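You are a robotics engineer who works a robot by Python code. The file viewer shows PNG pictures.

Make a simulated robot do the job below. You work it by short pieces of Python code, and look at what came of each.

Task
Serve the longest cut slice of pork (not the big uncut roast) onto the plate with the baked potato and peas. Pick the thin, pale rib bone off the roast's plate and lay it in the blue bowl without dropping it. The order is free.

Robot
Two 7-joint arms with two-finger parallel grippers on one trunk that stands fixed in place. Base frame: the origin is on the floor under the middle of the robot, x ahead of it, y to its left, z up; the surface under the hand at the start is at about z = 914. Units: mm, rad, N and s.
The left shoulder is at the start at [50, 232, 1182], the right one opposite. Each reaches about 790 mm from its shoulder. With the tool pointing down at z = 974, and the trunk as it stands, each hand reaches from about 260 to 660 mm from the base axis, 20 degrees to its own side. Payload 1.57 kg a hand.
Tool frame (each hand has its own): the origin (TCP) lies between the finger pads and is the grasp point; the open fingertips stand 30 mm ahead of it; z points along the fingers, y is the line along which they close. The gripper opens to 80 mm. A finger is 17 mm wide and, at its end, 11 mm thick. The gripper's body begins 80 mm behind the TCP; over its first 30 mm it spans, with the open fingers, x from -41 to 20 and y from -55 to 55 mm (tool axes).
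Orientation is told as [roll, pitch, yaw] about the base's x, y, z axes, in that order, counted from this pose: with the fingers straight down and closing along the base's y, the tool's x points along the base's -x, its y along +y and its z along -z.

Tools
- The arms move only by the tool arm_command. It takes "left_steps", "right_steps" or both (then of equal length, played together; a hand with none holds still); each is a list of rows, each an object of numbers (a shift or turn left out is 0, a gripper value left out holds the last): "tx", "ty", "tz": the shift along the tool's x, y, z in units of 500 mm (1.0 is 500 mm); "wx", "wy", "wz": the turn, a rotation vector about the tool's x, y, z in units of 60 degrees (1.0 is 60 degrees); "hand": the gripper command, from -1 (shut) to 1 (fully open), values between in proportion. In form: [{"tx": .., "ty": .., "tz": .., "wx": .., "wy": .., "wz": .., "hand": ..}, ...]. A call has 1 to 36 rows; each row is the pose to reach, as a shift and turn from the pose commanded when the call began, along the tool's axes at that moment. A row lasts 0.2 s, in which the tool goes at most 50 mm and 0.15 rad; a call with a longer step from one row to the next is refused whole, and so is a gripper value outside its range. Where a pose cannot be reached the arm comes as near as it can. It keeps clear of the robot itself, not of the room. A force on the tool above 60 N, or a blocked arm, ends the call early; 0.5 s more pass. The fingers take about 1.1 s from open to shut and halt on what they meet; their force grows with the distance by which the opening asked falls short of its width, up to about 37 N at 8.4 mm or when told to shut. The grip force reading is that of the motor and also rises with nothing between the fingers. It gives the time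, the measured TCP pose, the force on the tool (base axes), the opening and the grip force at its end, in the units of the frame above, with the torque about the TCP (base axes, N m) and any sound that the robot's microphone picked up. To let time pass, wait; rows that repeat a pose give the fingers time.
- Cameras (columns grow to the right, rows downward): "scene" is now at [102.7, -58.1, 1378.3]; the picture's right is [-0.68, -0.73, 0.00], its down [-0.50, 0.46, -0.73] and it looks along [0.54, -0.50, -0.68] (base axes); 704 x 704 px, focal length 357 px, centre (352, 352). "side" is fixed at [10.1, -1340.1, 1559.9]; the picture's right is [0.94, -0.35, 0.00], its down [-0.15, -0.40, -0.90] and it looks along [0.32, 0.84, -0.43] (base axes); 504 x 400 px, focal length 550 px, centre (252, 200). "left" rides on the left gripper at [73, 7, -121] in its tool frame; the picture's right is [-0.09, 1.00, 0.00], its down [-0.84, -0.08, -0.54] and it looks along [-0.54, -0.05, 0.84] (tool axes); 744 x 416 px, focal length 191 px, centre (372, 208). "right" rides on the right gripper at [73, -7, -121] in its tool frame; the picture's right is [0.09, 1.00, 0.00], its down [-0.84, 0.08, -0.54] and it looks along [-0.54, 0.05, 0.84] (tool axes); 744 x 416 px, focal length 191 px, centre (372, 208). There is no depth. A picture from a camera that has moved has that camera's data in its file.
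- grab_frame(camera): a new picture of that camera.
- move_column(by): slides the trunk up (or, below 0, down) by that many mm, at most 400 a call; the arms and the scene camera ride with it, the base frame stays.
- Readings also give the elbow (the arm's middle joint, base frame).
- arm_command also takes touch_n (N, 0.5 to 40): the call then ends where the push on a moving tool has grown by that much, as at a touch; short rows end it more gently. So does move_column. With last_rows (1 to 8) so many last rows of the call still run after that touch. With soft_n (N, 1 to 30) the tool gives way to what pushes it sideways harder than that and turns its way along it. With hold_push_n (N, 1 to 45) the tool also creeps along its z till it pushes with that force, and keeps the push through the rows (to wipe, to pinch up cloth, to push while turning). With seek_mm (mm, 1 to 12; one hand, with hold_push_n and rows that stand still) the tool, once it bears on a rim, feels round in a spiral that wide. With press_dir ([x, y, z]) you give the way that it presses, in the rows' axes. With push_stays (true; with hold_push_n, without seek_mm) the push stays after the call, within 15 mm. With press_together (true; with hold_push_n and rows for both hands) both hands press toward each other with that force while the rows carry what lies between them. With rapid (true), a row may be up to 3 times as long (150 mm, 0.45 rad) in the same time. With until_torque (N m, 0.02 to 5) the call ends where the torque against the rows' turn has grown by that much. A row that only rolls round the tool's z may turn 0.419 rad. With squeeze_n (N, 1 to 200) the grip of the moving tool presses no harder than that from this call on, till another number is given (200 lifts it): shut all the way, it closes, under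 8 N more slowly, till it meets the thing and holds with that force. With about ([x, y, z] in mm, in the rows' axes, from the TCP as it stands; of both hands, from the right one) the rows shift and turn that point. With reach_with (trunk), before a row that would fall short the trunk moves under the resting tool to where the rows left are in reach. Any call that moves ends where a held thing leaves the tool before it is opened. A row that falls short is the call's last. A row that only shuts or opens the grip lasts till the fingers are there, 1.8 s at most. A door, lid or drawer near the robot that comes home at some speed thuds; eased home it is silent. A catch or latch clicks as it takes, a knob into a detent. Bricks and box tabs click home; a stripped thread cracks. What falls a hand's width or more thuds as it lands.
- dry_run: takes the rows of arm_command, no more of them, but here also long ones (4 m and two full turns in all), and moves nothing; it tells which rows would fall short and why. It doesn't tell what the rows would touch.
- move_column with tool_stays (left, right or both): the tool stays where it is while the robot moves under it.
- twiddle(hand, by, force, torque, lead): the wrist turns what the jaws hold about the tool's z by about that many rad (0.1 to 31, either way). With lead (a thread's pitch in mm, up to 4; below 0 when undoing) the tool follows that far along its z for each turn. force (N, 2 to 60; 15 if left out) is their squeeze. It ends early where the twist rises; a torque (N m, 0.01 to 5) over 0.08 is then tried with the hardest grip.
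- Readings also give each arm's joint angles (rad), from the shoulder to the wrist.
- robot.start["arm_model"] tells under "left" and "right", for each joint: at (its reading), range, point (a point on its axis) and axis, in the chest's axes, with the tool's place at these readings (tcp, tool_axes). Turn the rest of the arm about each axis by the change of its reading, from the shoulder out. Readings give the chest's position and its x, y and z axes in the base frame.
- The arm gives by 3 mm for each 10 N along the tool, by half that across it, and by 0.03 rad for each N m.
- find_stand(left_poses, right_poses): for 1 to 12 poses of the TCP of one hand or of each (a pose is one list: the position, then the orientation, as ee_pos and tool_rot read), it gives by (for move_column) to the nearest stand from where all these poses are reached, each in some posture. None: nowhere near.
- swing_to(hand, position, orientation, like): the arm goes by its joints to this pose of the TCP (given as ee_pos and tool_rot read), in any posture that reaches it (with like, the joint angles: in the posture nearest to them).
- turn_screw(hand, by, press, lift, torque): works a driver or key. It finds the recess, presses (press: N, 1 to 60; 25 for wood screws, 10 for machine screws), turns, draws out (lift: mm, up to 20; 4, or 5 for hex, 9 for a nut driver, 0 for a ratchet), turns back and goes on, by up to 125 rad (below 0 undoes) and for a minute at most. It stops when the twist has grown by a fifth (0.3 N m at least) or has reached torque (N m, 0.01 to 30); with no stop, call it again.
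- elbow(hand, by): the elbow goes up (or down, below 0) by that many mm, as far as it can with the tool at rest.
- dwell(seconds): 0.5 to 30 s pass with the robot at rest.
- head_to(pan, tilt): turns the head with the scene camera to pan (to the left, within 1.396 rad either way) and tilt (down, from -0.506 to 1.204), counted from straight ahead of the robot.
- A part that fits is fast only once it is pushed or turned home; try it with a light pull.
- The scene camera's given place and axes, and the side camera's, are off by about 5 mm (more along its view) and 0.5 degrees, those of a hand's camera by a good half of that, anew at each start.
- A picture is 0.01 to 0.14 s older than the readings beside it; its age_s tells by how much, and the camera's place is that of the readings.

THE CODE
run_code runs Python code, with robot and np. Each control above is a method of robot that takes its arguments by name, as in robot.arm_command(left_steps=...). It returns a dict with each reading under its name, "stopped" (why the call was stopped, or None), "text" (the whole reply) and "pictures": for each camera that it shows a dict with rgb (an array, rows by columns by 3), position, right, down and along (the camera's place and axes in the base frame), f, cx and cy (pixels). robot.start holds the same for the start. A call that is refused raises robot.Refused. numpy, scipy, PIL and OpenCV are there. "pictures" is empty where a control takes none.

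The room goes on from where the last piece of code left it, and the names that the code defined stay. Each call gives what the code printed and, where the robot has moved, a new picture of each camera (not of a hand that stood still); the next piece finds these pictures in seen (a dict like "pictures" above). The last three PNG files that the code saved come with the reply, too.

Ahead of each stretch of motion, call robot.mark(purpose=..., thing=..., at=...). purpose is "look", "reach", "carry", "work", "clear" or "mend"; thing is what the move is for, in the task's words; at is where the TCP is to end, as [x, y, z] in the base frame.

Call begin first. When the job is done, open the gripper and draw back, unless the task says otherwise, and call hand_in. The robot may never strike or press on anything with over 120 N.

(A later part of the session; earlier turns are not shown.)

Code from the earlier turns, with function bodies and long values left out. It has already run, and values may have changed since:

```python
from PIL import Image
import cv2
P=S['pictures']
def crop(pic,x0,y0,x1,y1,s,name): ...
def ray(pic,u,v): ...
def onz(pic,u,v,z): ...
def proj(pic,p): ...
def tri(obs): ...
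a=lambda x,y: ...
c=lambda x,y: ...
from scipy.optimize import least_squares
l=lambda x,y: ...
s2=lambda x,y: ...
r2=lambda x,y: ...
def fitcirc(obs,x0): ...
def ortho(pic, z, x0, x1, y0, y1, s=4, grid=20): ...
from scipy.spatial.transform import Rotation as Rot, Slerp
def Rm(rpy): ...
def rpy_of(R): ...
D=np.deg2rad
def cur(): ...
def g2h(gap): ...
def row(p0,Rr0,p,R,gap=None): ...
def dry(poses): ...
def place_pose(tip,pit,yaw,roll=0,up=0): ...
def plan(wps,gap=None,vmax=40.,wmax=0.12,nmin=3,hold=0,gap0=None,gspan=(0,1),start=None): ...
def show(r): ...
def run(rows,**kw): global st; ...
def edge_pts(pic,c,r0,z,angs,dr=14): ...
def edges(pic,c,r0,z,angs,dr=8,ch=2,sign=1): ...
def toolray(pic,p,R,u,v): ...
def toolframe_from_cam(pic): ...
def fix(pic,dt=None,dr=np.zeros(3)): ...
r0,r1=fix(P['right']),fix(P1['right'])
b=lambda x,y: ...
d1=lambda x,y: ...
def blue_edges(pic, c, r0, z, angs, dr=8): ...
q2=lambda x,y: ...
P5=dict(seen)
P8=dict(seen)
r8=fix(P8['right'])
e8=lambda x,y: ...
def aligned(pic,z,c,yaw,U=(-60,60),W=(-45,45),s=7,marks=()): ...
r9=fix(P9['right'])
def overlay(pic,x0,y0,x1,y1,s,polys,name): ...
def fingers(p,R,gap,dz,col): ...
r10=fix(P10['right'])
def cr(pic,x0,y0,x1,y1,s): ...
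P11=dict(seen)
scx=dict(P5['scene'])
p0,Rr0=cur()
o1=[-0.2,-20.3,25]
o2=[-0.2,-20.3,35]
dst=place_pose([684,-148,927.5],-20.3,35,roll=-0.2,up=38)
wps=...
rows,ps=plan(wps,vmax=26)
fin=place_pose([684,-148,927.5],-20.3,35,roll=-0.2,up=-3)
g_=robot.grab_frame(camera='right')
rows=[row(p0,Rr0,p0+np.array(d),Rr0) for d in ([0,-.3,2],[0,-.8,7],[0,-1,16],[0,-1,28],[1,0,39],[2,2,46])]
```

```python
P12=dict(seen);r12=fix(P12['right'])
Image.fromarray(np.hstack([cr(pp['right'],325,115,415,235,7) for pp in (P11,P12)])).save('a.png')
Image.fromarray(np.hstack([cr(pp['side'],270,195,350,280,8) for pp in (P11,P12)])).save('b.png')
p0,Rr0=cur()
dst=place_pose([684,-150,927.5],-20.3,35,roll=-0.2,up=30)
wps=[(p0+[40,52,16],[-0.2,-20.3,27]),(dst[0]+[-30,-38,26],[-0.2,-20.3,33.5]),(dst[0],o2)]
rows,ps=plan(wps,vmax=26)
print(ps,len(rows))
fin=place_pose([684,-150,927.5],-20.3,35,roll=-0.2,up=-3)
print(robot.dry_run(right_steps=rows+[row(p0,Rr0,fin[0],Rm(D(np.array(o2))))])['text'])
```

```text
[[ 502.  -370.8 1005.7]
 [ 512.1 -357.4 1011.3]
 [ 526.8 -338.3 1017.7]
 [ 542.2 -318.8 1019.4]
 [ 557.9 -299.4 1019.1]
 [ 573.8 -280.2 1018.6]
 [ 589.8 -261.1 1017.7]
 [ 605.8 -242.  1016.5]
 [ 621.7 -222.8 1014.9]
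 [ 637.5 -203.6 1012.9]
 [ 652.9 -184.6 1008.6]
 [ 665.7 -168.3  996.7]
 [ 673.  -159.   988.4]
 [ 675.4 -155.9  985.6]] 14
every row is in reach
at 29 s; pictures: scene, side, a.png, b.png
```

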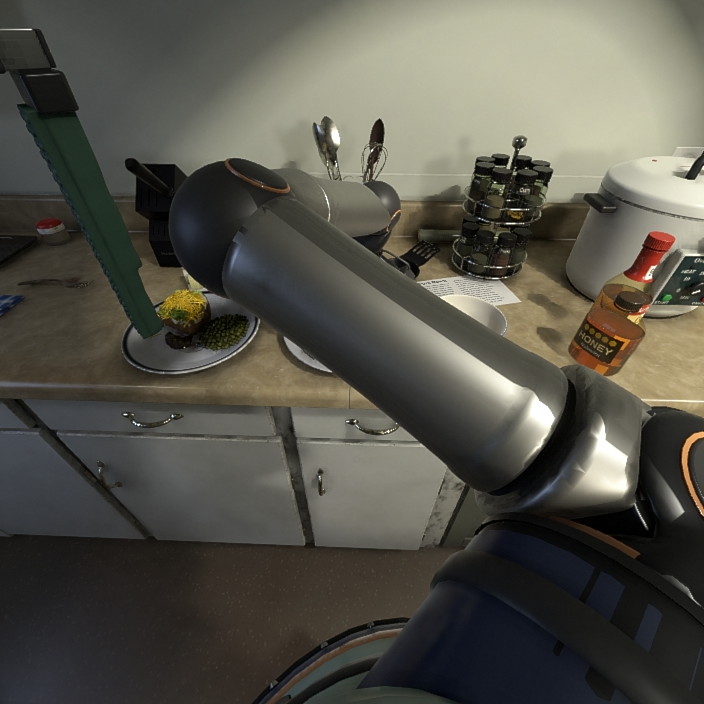

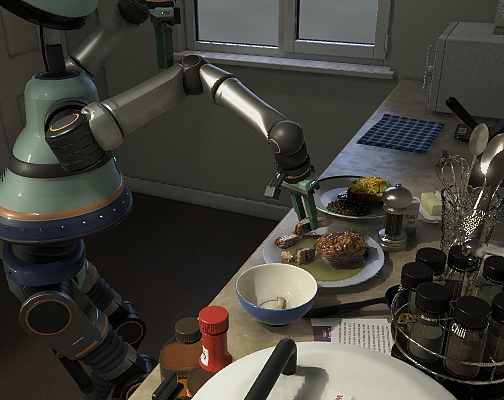

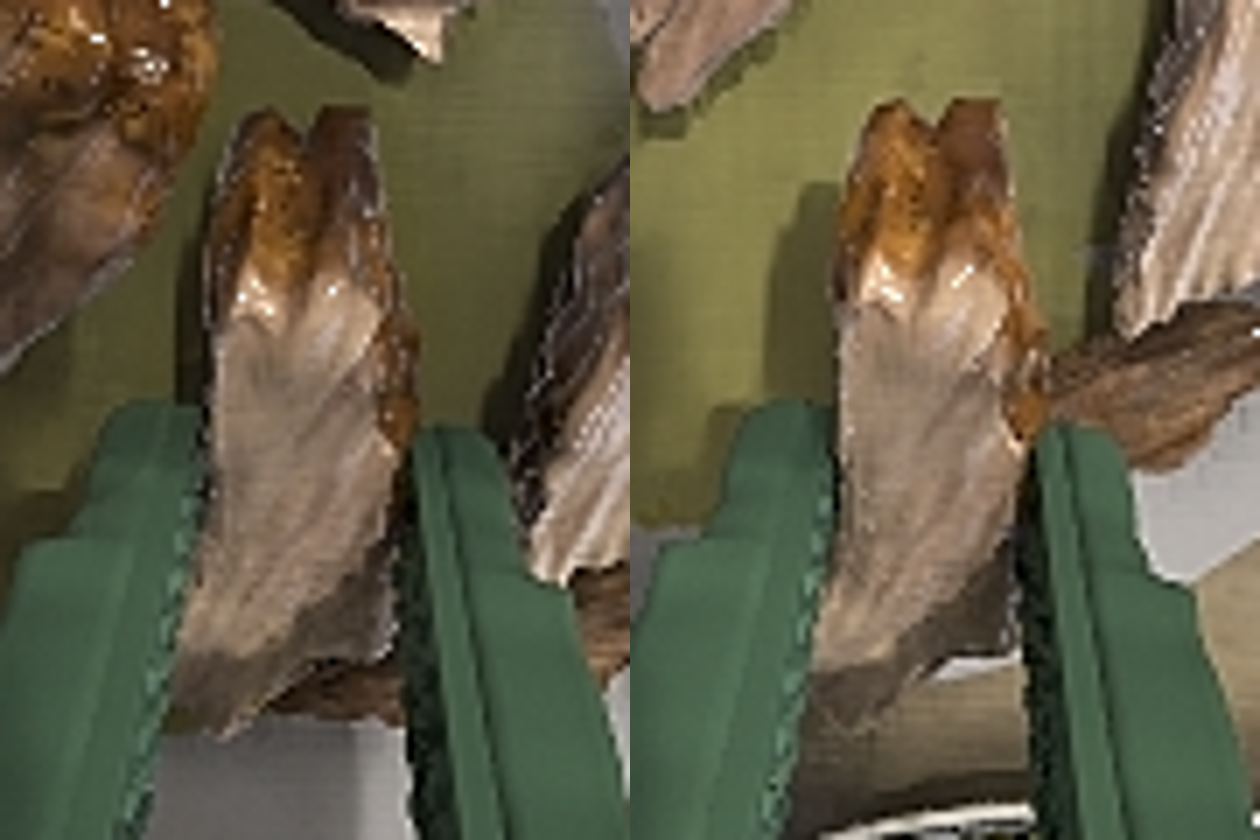

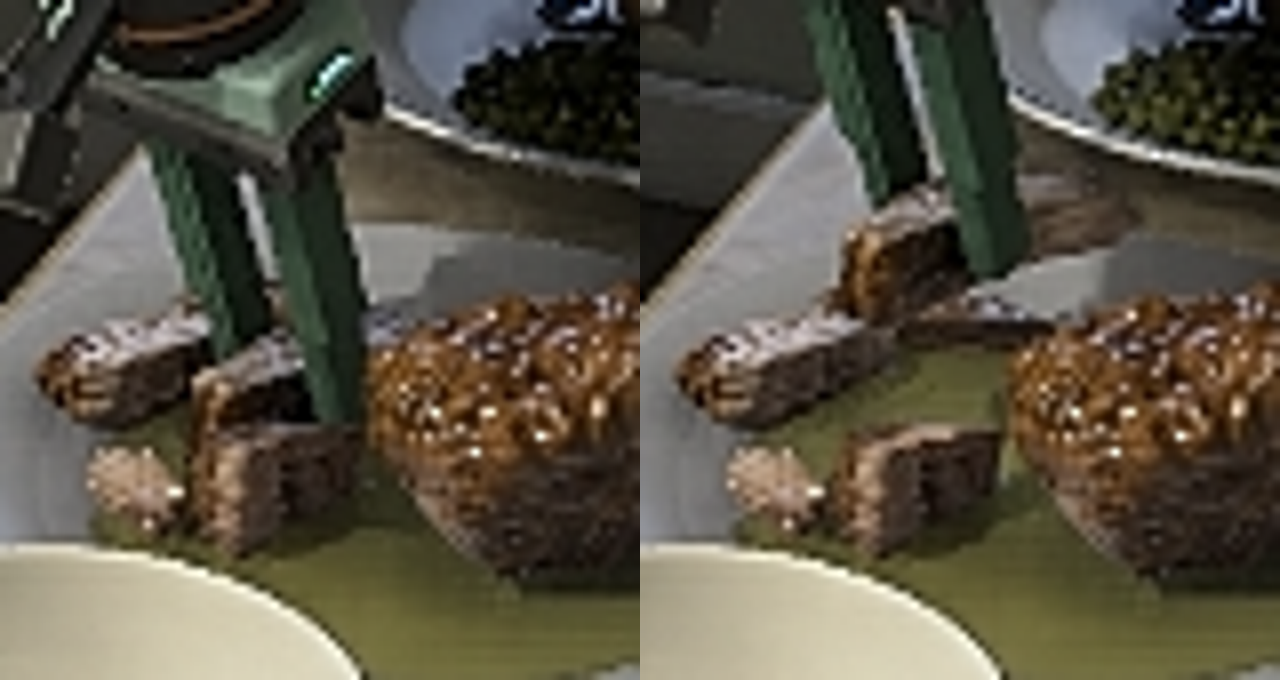

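```python
r=run(rows)
print(r['left_ee_pos'],r['left_force'])
```

```text
stopped None
clock 35.6
right_ee_pos [675.9, -156.5, 982.5]
right_tool_rot [-0.006, -0.354, 0.607]
right_force [0.8, -0.2, -0.7]
right_torque [0.03, -0.01, -0.02]
right_finger_gap 21.9
right_grasp_force 6.0
right_joint angles [1.752, -0.279, 2.29, 0.581, 1.176, 1.134, 2.281]
right_elbow [334.9, -165.3, 1219.1]
chest position [0.5, 0.3, 1182.2]
[ -0.3 -20.3  34.8]
["right joints allow a turn about the tool's z of: [0.698, -5.236]"]
[284.0, -29.9, 1292.2] [0.3, -0.6, 0.9]
at 36 s; pictures: scene, right, side
```

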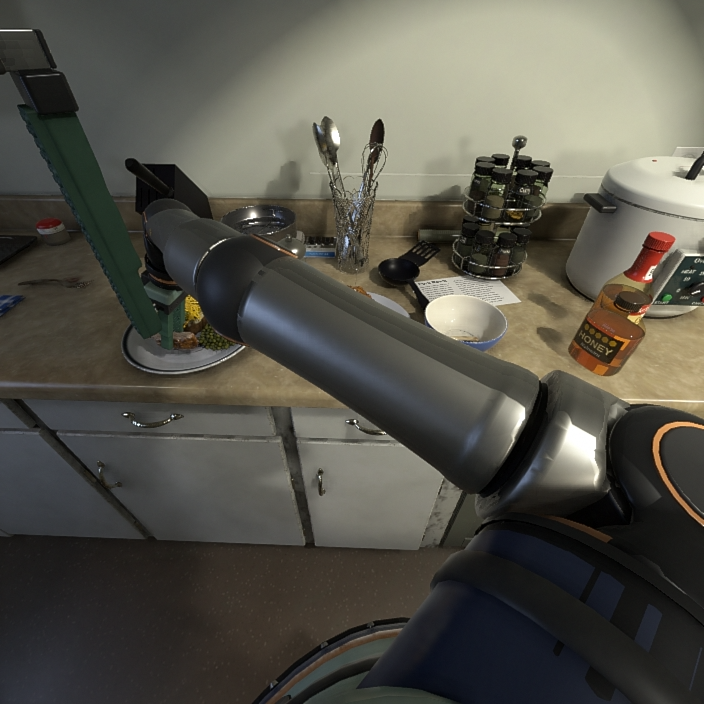

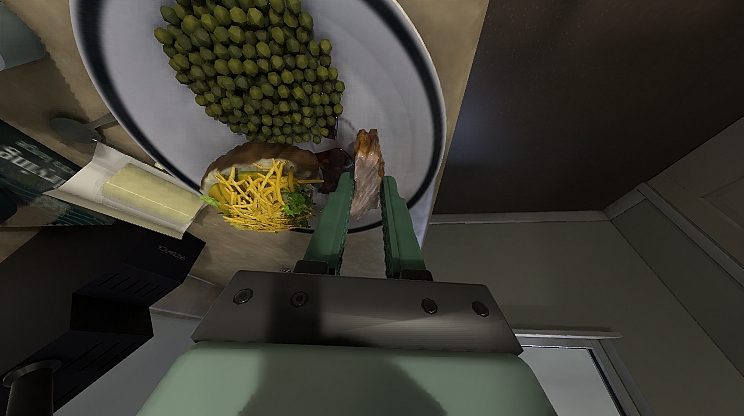

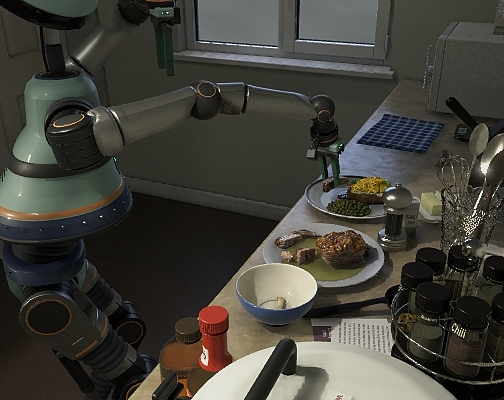

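```python
P13=dict(seen);r13=fix(P13['right'])
im=ortho(r13,921,590,800,-290,-80,s=5,grid=10)
p0,Rr0=cur()
tipn=p0+30*Rr0[:,2];print(tipn)
eu=np.array([np.cos(D(35)),np.sin(D(35))]);ew=np.array([-eu[1],eu[0]])
out=[(-50,6),(-20,12),(14,13),(50,-4),(52,-23),(0,-11),(-48,-6)]
pts=np.array([tipn[:2]+u*eu+w*ew for u,w in out])
cv2.polylines(im,[np.c_[(-80-pts[:,1])*5,(800-pts[:,0])*5].astype(np.int32)],True,(255,0,0),1)
Image.fromarray(im).save('a.png')
crop(P13['side'],295,150,405,230,10,'b.png')
crop(P13['scene'],110,270,280,390,7,'c.png')
```

```text
[ 684.5443452  -150.71597107  954.36069821]
at 36 s; pictures: a.png, b.png, c.png
```

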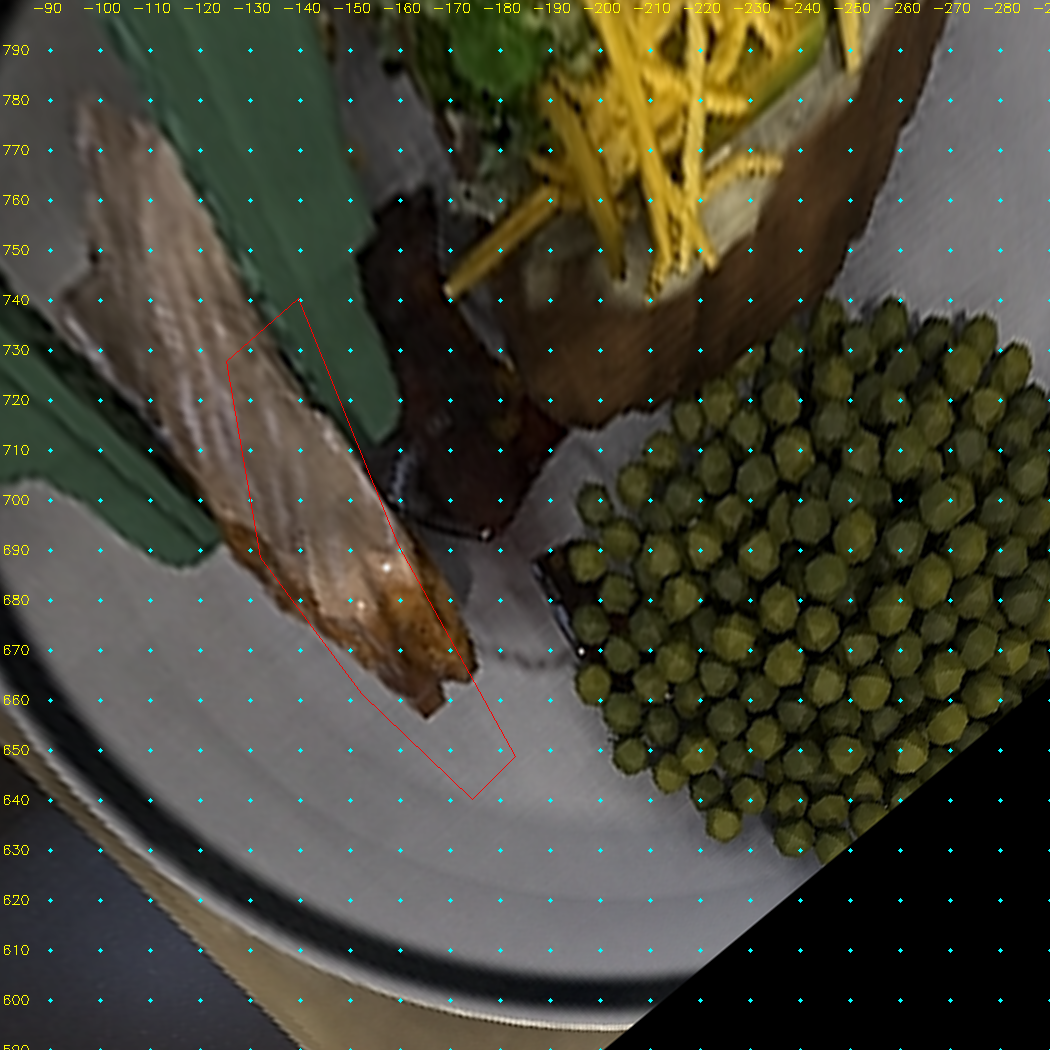

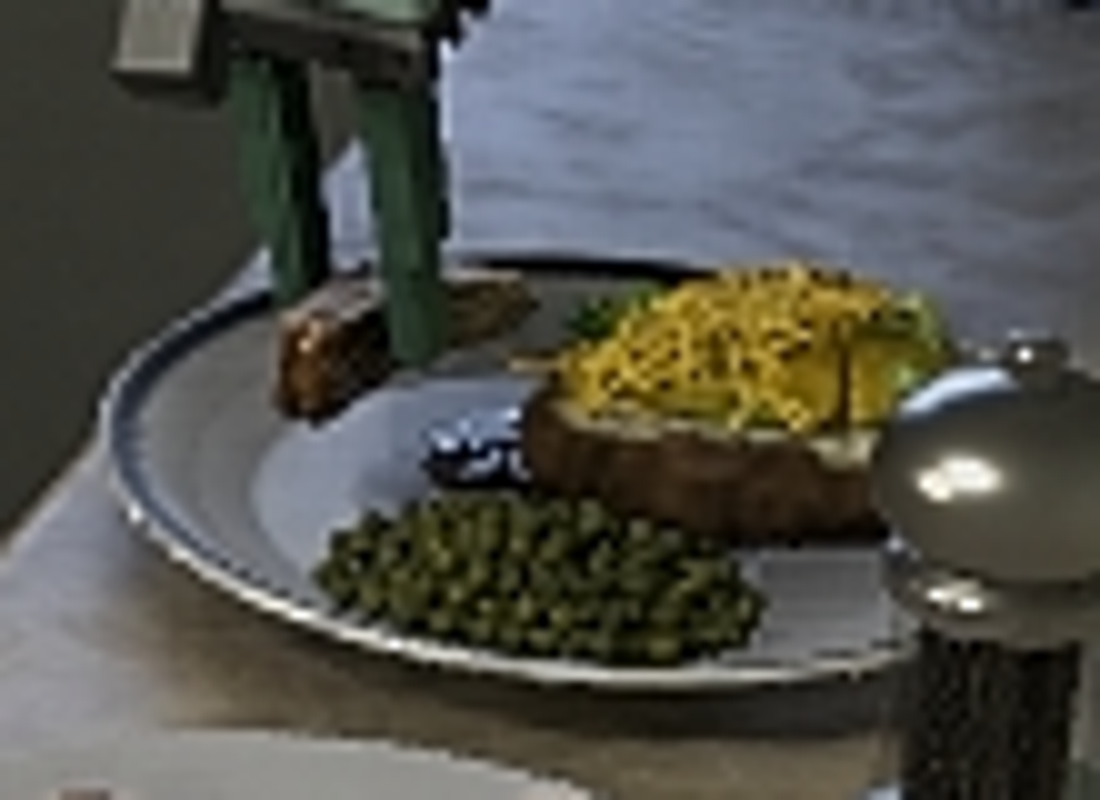

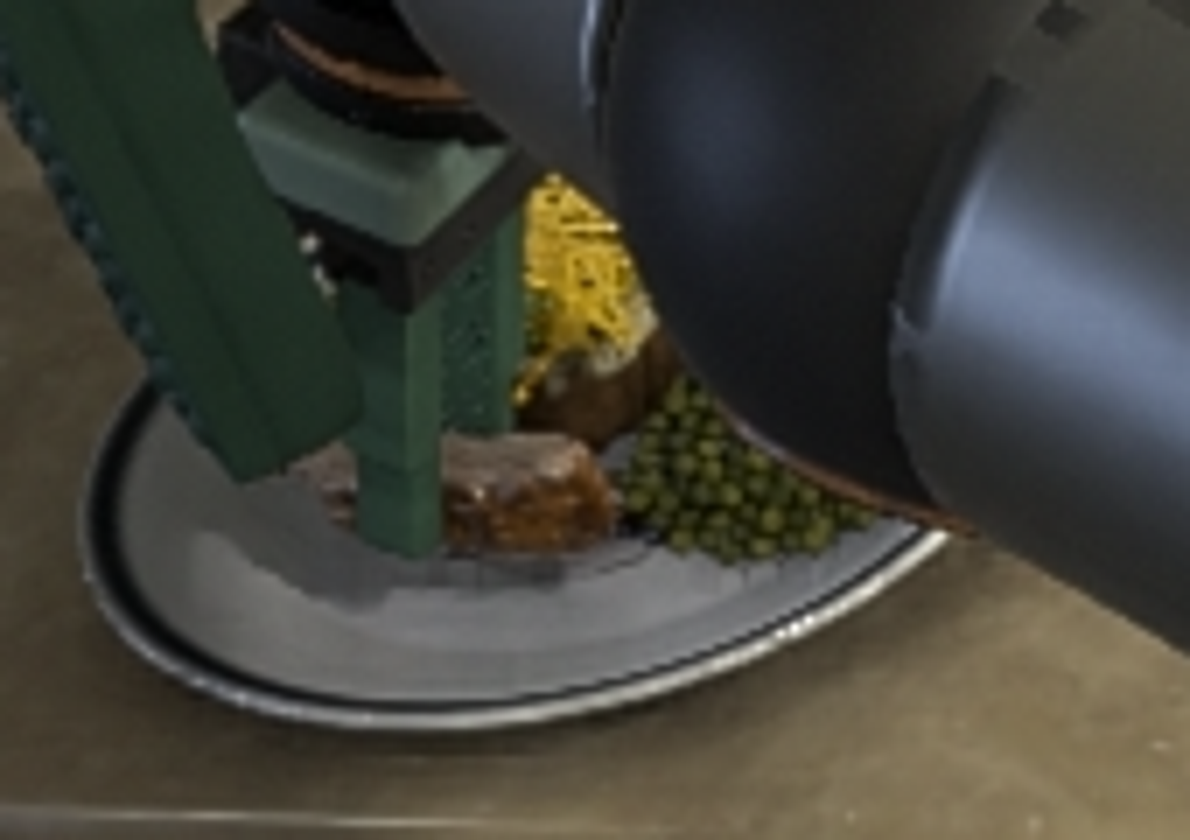

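```python
rows=[row(p0,Rr0,p0+np.array([-2*min(1,k/3),0.5*min(1,k/3),-dz]),Rr0) for k,dz in enumerate([5,10,15,20,23.5,26.5,29,31.5,34],1)]
r=run(rows,touch_n=2.0)
```

```text
stopped stopped in row 8 (right hand): the force on the tool changed by as much as was asked; the commanded pose now lies on the row's line, as far along as the tool got
clock 37.8
right_ee_pos [671.6, -157.2, 957.4]
right_tool_rot [-0.006, -0.356, 0.607]
right_force [-0.3, -0.9, 0.0]
right_torque [0.0, 0.0, 0.0]
right_finger_gap 21.9
right_grasp_force 6.6
right_joint angles [1.717, -0.29, 2.297, 0.611, 1.196, 1.084, 2.25]
right_elbow [331.5, -160.2, 1210.8]
chest position [0.3, 0.3, 1182.2]
[ -0.3 -20.4  34.8]
["right joints allow a turn about the tool's z of: [0.698, -5.236]", "stopped in row 8 (right hand): the force on the tool changed by as much as was asked; the commanded pose now lies on the row's line, as far along as the tool got"]
at 38 s; pictures: scene, right, side
```

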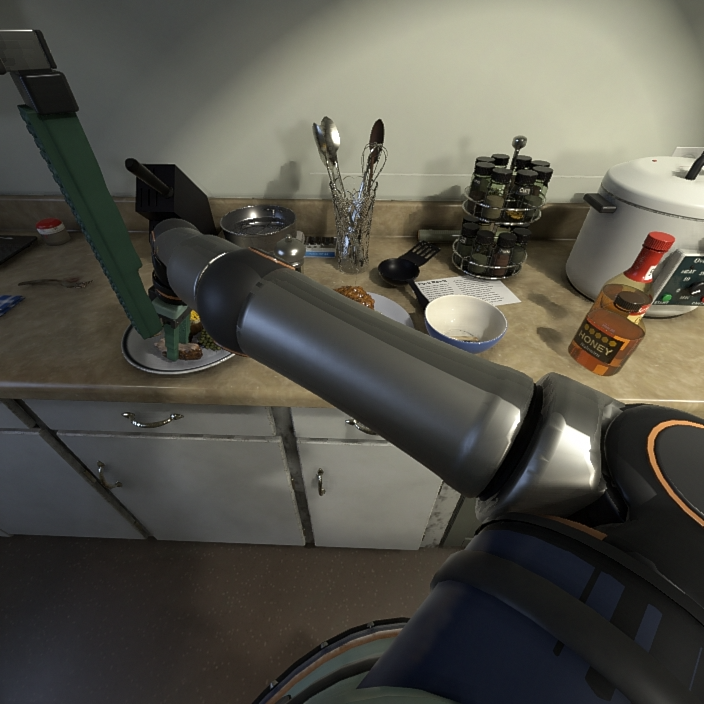

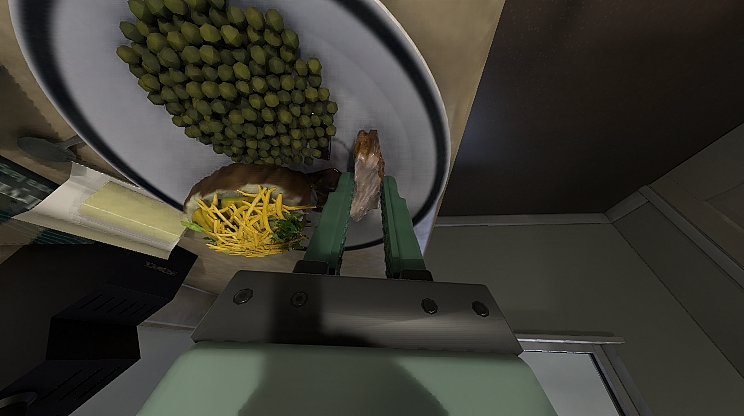

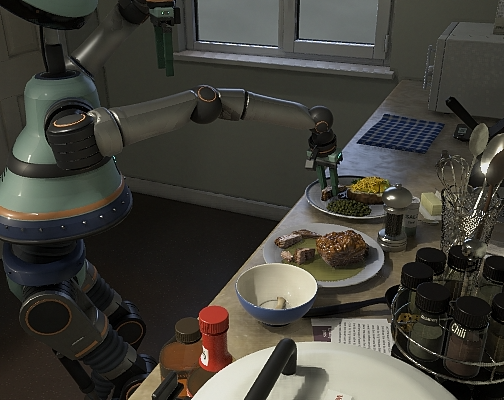

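```python
P14=dict(seen)
Image.fromarray(np.hstack([cr(P14['right'],325,115,415,235,6),cr(P14['side'],305,165,365,225,12)])).save('a.png')
def cc(pic,cx_,cy_,h,S_=560):
    im=Image.fromarray(pic['rgb']).crop((cx_-h,cy_-h,cx_+h,cy_+h)).resize((S_,S_),Image.BICUBIC);return np.array(im)
views={'r8':(r8,332,135,35),'r9':(r9,322,137,40),'r10':(r10,327,123,56),'r12':(r12,337,88,56)}
Image.fromarray(np.vstack([np.hstack([cc(*views[k]) for k in ks]) for ks in (('r8','r9'),('r10','r12'))])).save('b.png')
Image.fromarray(np.hstack([cr(pp['side'],275,235,325,280,9) for pp in (P,P8,P14)])).save('c.png')
```

```text
at 38 s; pictures: a.png, b.png, c.png
```

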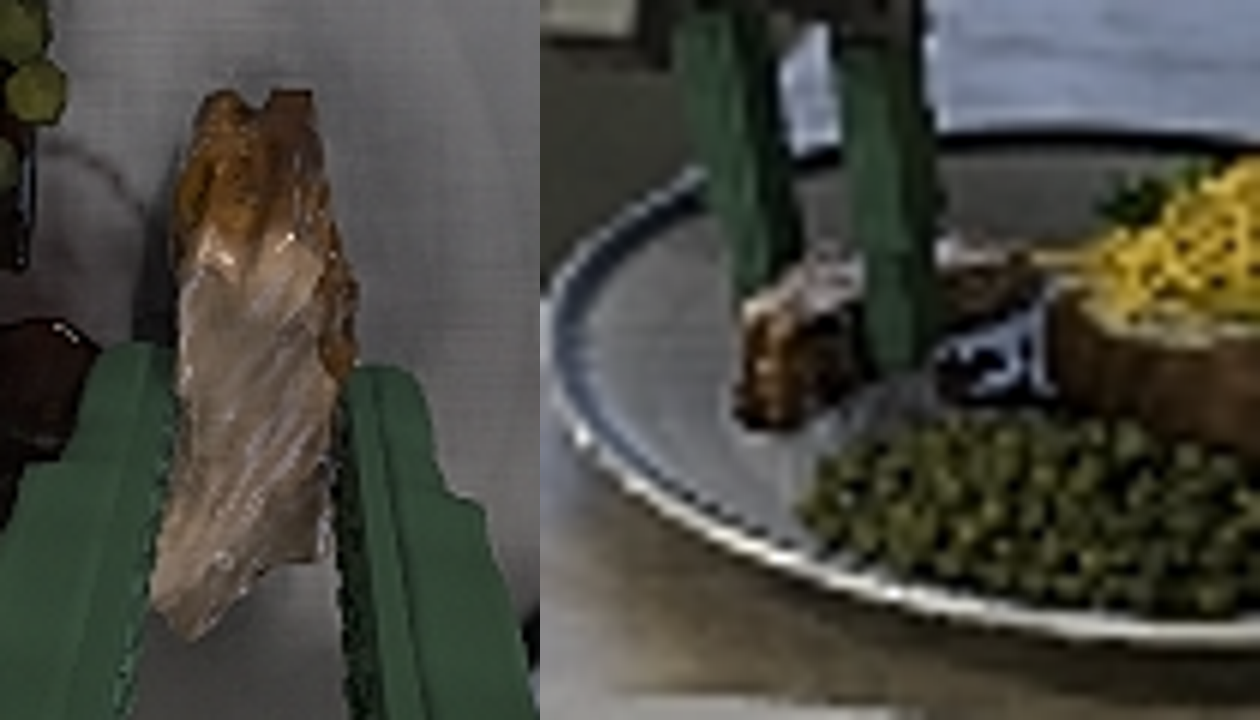

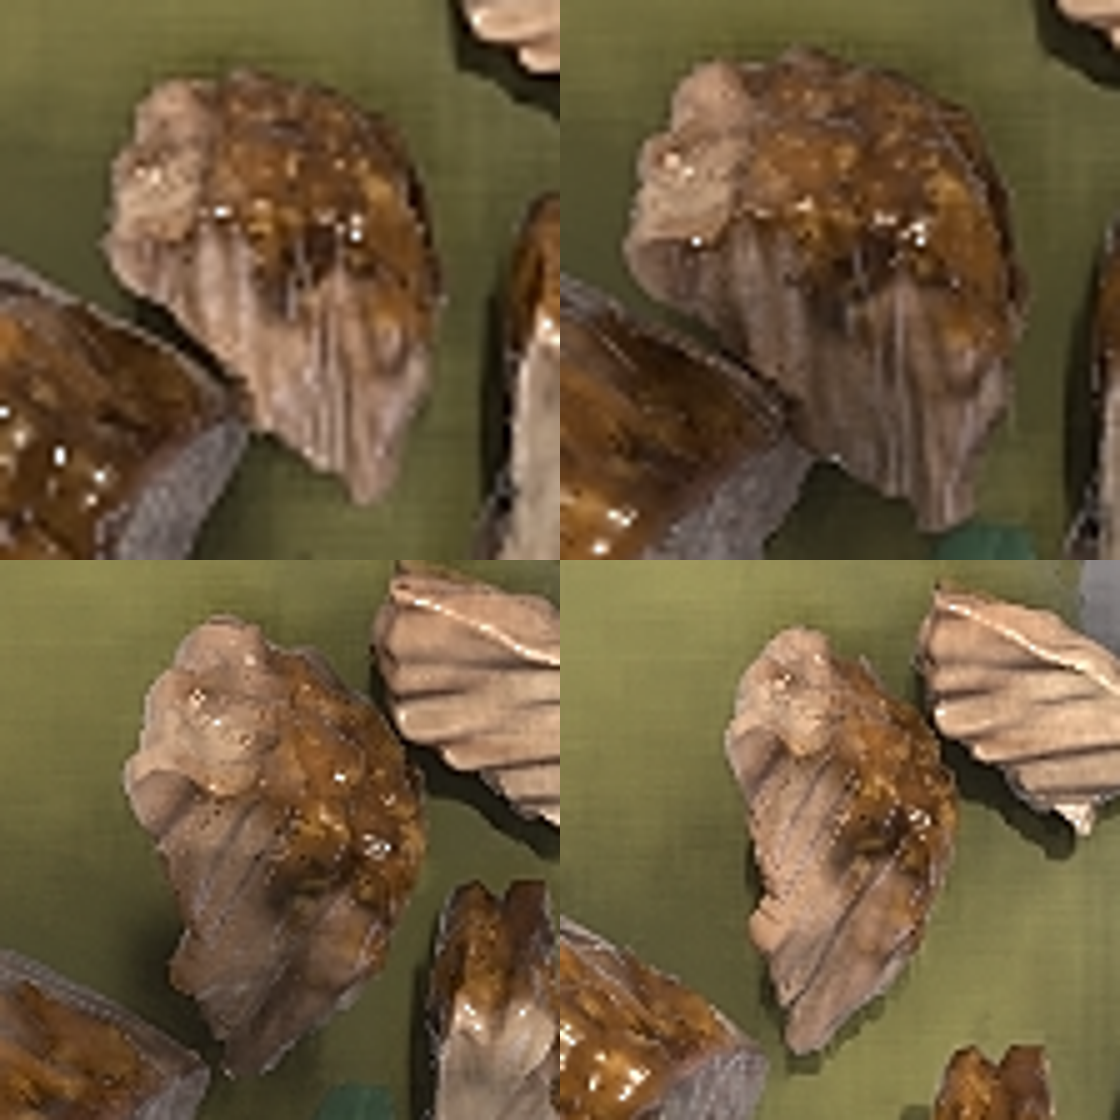

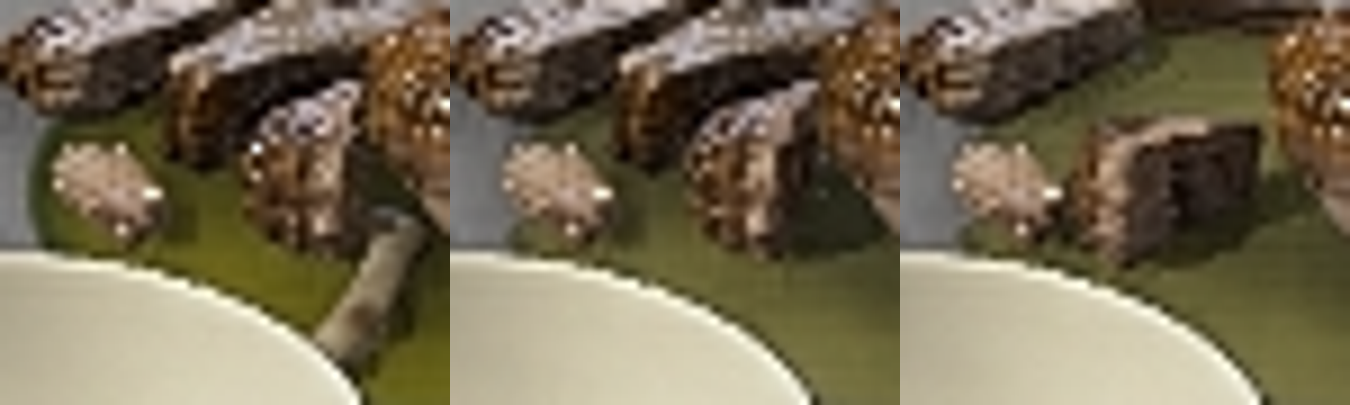

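```python
F={'r8':[(135,172),(108,245),(365,500),(165,85),(175,235),(285,300),(385,340)],
   'r9':[(105,157),(65,245),(385,527),(150,65),(130,240),(275,325),(400,350)],
   'r10':[(195,135),(127,215),(240,515),(225,60),(225,228),(295,325),(345,400)],
   'r12':[(222,118),(167,178),(240,490),(240,70),(250,190),(297,300),(330,395)]}
UV={k:np.array([(views[k][1]-views[k][3]+x*views[k][3]/280,views[k][2]-views[k][3]+y*views[k][3]/280) for x,y in F[k]]) for k in F}
X0=np.array([onz(r9,u,v,942) for u,v in UV['r9']]);c0=X0.mean(0)
def res(x,planar):
    X=x[6:].reshape(-1,3);Rr=Rot.from_rotvec(x[:3]).as_matrix();Y=(X-c0)@Rr.T+c0+x[3:6]
    out=[]
    for k,Z in (('r8',X),('r9',X),('r10',Y),('r12',Y)):
        out+=list((np.array([proj(views[k][0],q) for q in Z])-UV[k]).ravel())
    out+=list((X[:,2]-942)/10)
    if planar: out+=[x[0]*100,x[1]*100,x[5]]
    return out
for planar in (0,1):
    s=least_squares(res,np.r_[0,0,-.5,-15,0,0,X0.ravel()],args=(planar,))
    print(np.round(np.rad2deg(s.x[:3]),1),np.round(s.x[3:6],1),'rms',np.sqrt(np.mean(np.square(s.fun))).round(2))
    X=s.x[6:].reshape(-1,3);Y=(X-c0)@Rot.from_rotvec(s.x[:3]).as_matrix().T+c0+s.x[3:6]
    print(np.round(np.c_[X,Y],1))
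Image.fromarray(np.hstack([ortho(pp,940,420,530,-470,-380,s=5,grid=10) for pp in (r0,r8,r12)])).save('a.png')
```

```text
[ -6.9  -5.6 -28.1] [-22.    5.9   3. ] rms 0.89
[[ 480.5 -445.4  935.7  452.1 -437.2  939.8]
 [ 489.4 -445.5  940.8  459.5 -440.8  945.9]
 [ 516.5 -402.2  930.8  504.5 -416.8  935.5]
 [ 477.5 -445.3  921.4  450.4 -437.7  925.3]
 [ 481.  -439.7  944.9  454.6 -431.2  948.4]
 [ 485.5 -424.8  940.1  466.  -420.8  942.9]
 [ 491.  -408.9  930.9  478.9 -410.8  933.1]]
[ -0.1  -0.3 -27.5] [-19.8   4.2   0.6] rms 0.94
[[ 478.7 -445.2  938.2  452.6 -437.3  938.8]
 [ 486.6 -445.1  944.8  459.6 -440.8  945.5]
 [ 516.5 -402.2  932.1  505.9 -416.6  932.8]
 [ 479.  -445.8  919.1  452.6 -438.   919.7]
 [ 476.9 -439.3  950.1  453.6 -431.2  950.7]
 [ 482.7 -424.8  943.4  465.5 -421.   944. ]
 [ 490.4 -409.1  931.5  479.6 -410.6  932.1]]
at 38 s; pictures: a.png
```

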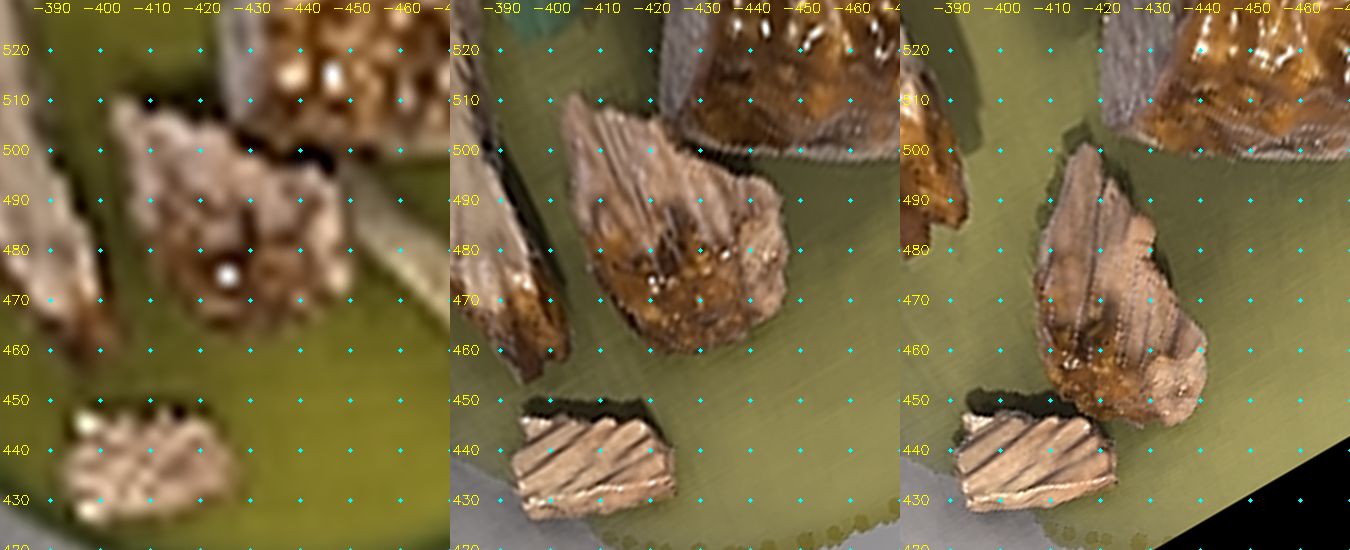

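```python
p0,Rr0=cur()
robot.mark(purpose='clear',thing='longest cut slice of pork',at=[655,-169,1010])
z=Rr0[:,2]
rows=[row(p0,Rr0,p0,Rr0,31)]+[row(p0,Rr0,p0-d*z,Rr0,32) for d in (3,11,25,42,56)]
r=run(rows)
```

```text
stopped None
clock 39.4
right_ee_pos [657.3, -167.8, 1009.7]
right_tool_rot [-0.006, -0.356, 0.607]
right_force [-0.8, -0.3, -0.1]
right_torque [-0.02, 0.0, 0.01]
right_finger_gap 32.2
right_grasp_force 0.0
right_joint angles [1.88, -0.351, 2.304, 0.82, 1.223, 1.14, 2.15]
right_elbow [321.7, -144.7, 1255.9]
chest position [0.3, 0.3, 1182.2]
[ -0.3 -20.4  34.8]
["right joints allow a turn about the tool's z of: [0.873, -5.236]"]
at 39 s; pictures: scene, right, side
```

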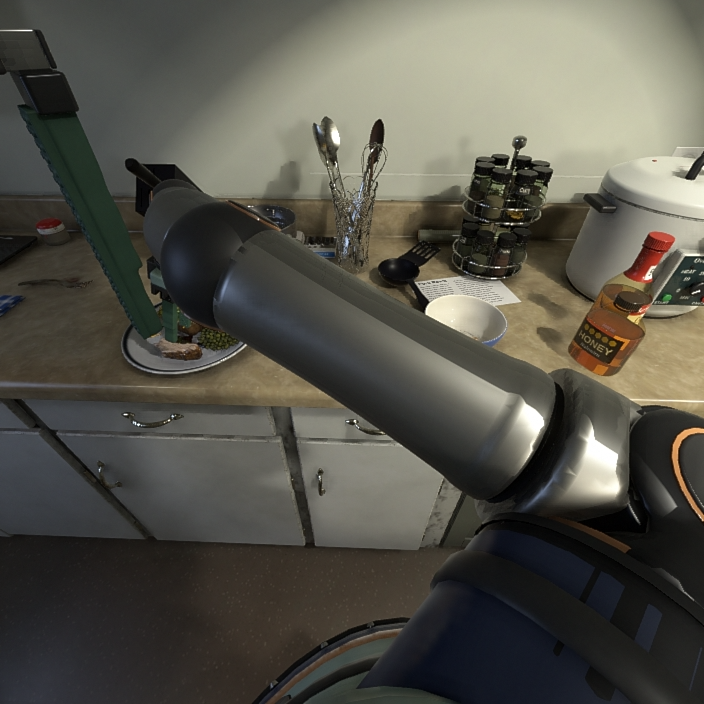

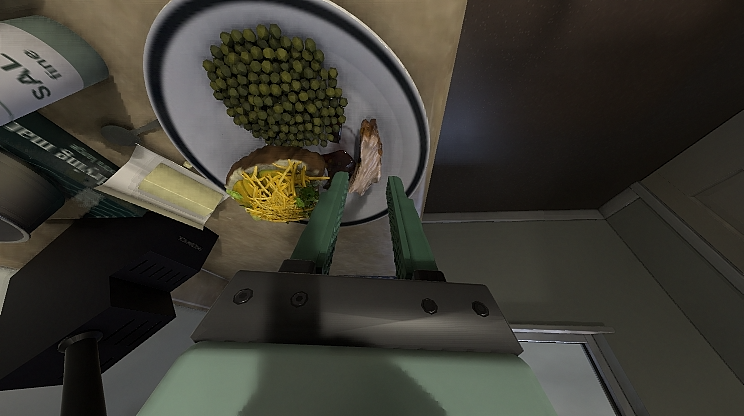

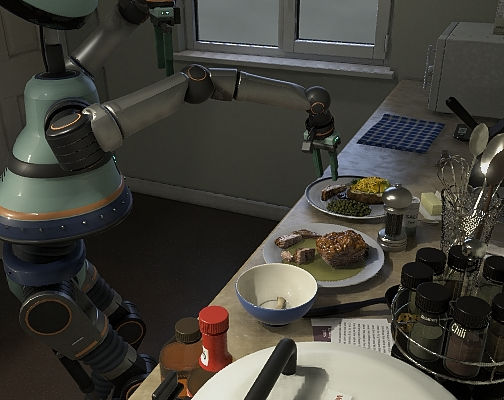

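```python
P15=dict(seen);r15=fix(P15['right'])
br=lambda im,g=1.6:np.clip(im.astype(float)*g,0,255).astype('u1')
Image.fromarray(np.hstack([br(cr(P15['right'],320,100,420,210,7)),br(cr(P15['side'],305,165,365,220,14)[:770,:700])])).save('a.png')
crop(P15['scene'],110,290,260,385,8,'b.png')
o3=[0,0,78]
wps=[([615,-222,1024],[0,-17,41]),([480,-385,1022],[0,-4,70]),([431,-440,998],o3)]
rows,ps=plan(wps,gap=0,vmax=40,gspan=(0.05,0.8))
print(ps)
p0,Rr0=cur()
more=[row(p0,Rr0,p,Rm(D(np.array(o3,float)))) for p in ([431,-440,957],[460,-447,957],[450,-445,1060])]
print(robot.dry_run(right_steps=rows+more)['text'])
```

```text
[[ 651.  -176.  1012.6]
 [ 635.5 -196.  1019.5]
 [ 612.8 -224.8 1024. ]
 [ 589.6 -253.6 1023.9]
 [ 566.2 -282.3 1023.8]
 [ 542.7 -310.9 1023.5]
 [ 519.  -339.3 1023.1]
 [ 495.  -367.5 1022.5]
 [ 470.9 -395.4 1020.5]
 [ 448.5 -420.6 1009.4]
 [ 435.4 -435.2 1000.8]
 [ 431.  -440.   998. ]]
every row is in reach
at 39 s; pictures: scene, side, a.png, b.png
```

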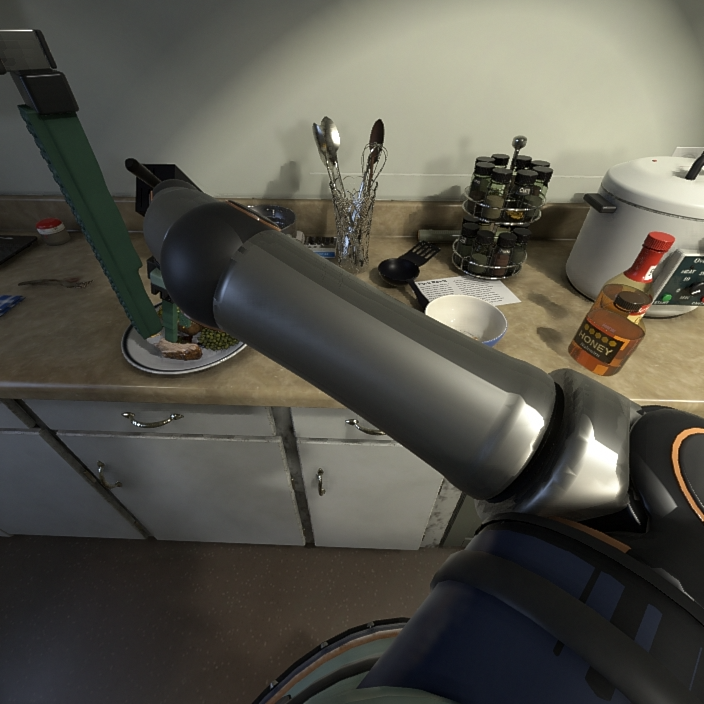

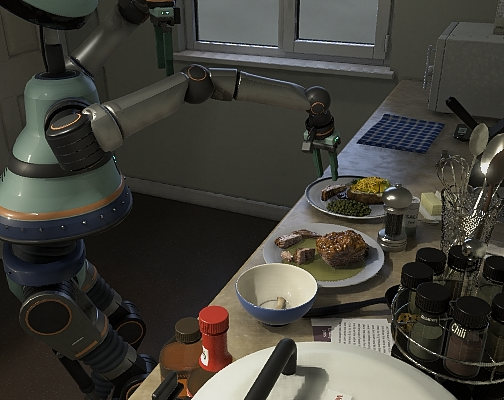

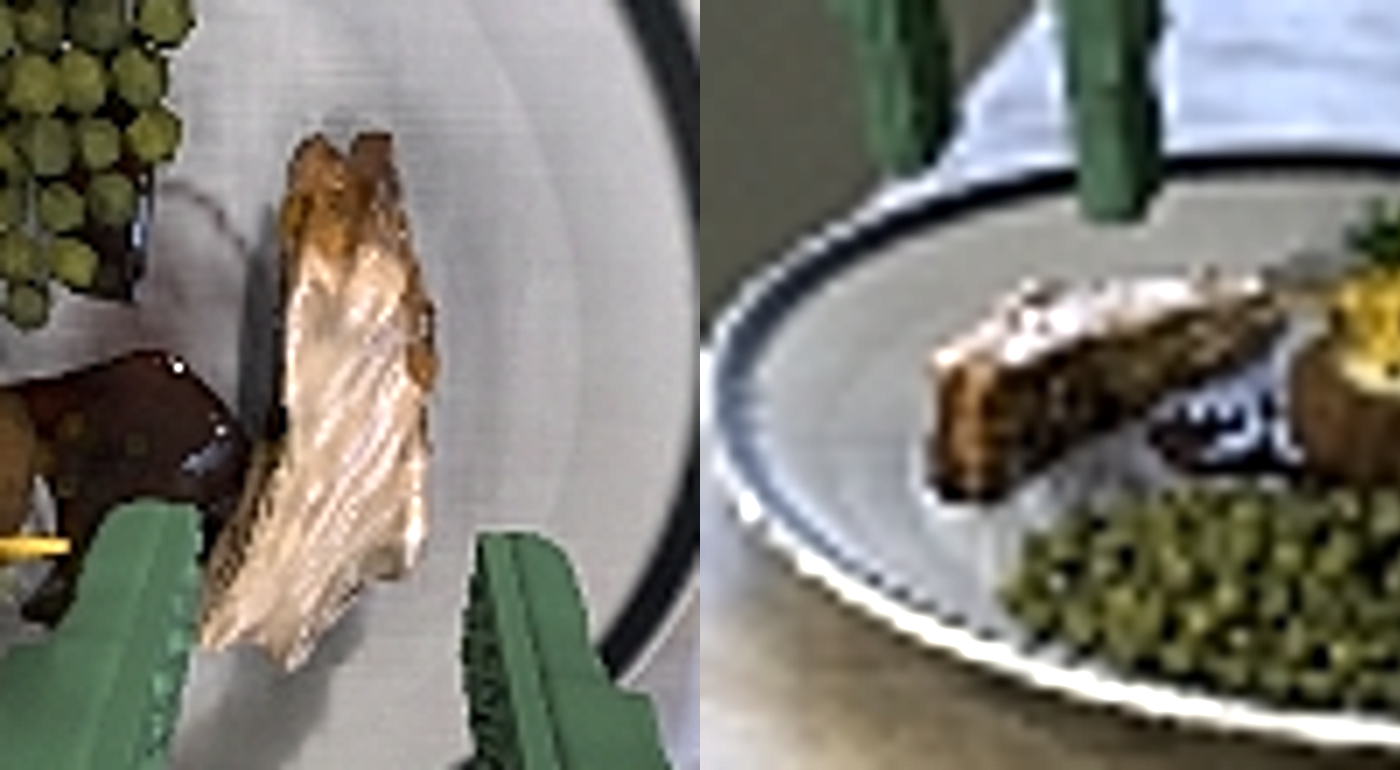

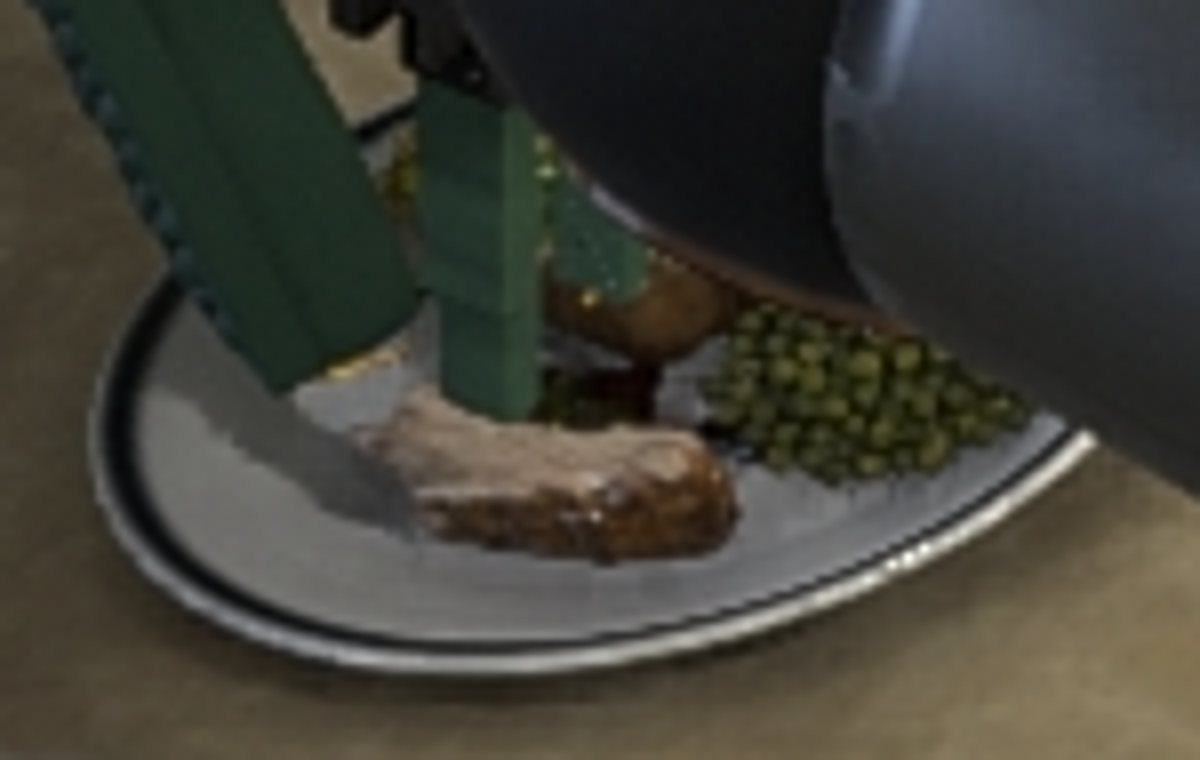

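```python
robot.mark(purpose='mend',thing='pork chunk nudged beside the slice',at=[452,-445,957])
r=run(rows)
```

```text
stopped None
clock 42.1
right_ee_pos [432.7, -439.8, 997.4]
right_tool_rot [0.002, -0.002, 1.369]
right_force [-0.1, -0.1, 0.0]
right_torque [0.02, -0.02, -0.03]
right_finger_gap 0.1
right_grasp_force 5.0
right_joint angles [2.142, -0.106, 2.225, 1.58, 0.922, 1.082, 0.663]
right_elbow [305.5, -218.7, 1333.1]
chest position [0.3, 0.3, 1182.0]
[ 0.1 -0.1 78.4]
["right joints allow a turn about the tool's z of: [2.443, -4.014]"]
at 42 s; pictures: scene, right, side
```

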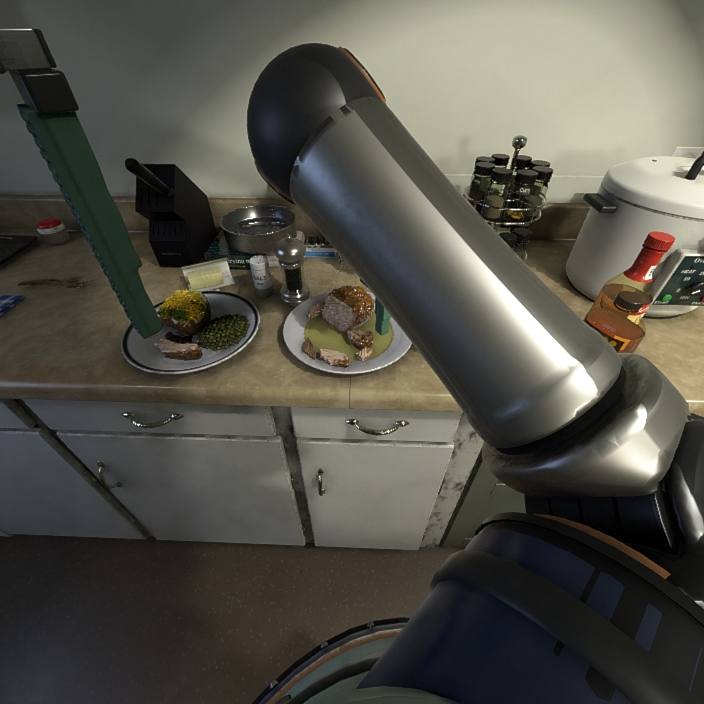

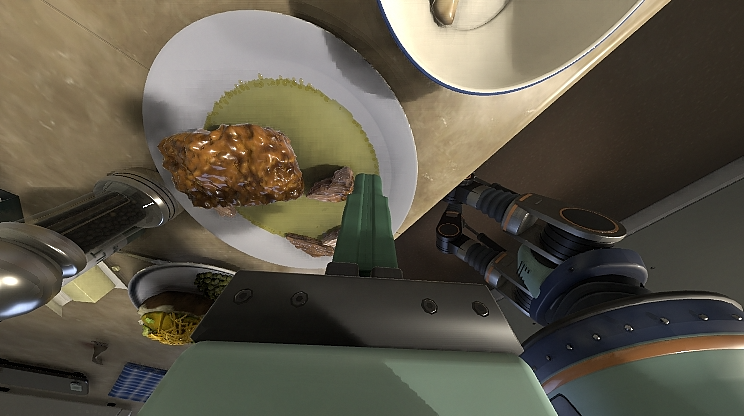

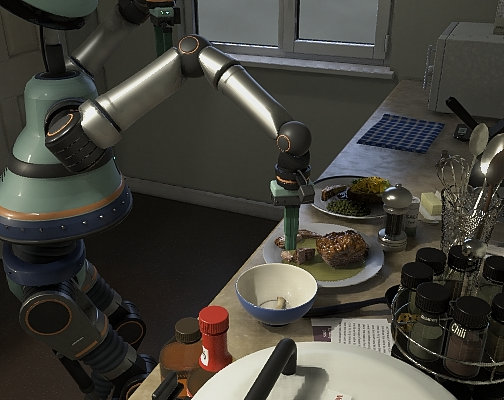

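```python
P16=dict(seen);r16=fix(P16['right'])
Image.fromarray(np.vstack([cr(pp['scene'],280,280,420,380,6) for pp in (P,P16)])).save('a.png')
Image.fromarray(np.hstack([br(ortho(pp,z,410,530,-470,-380,s=5,grid=10),1.3) for pp,z in ((r16,923),(r16,940),(r10,930))])).save('b.png')
Image.fromarray(br(cr(r16,285,145,395,225,10),1.4)).save('c.png')
print(r16['position'])
```

```text
[ 420.74352291 -510.94945268 1118.50939632]
at 42 s; pictures: a.png, b.png, c.png
```

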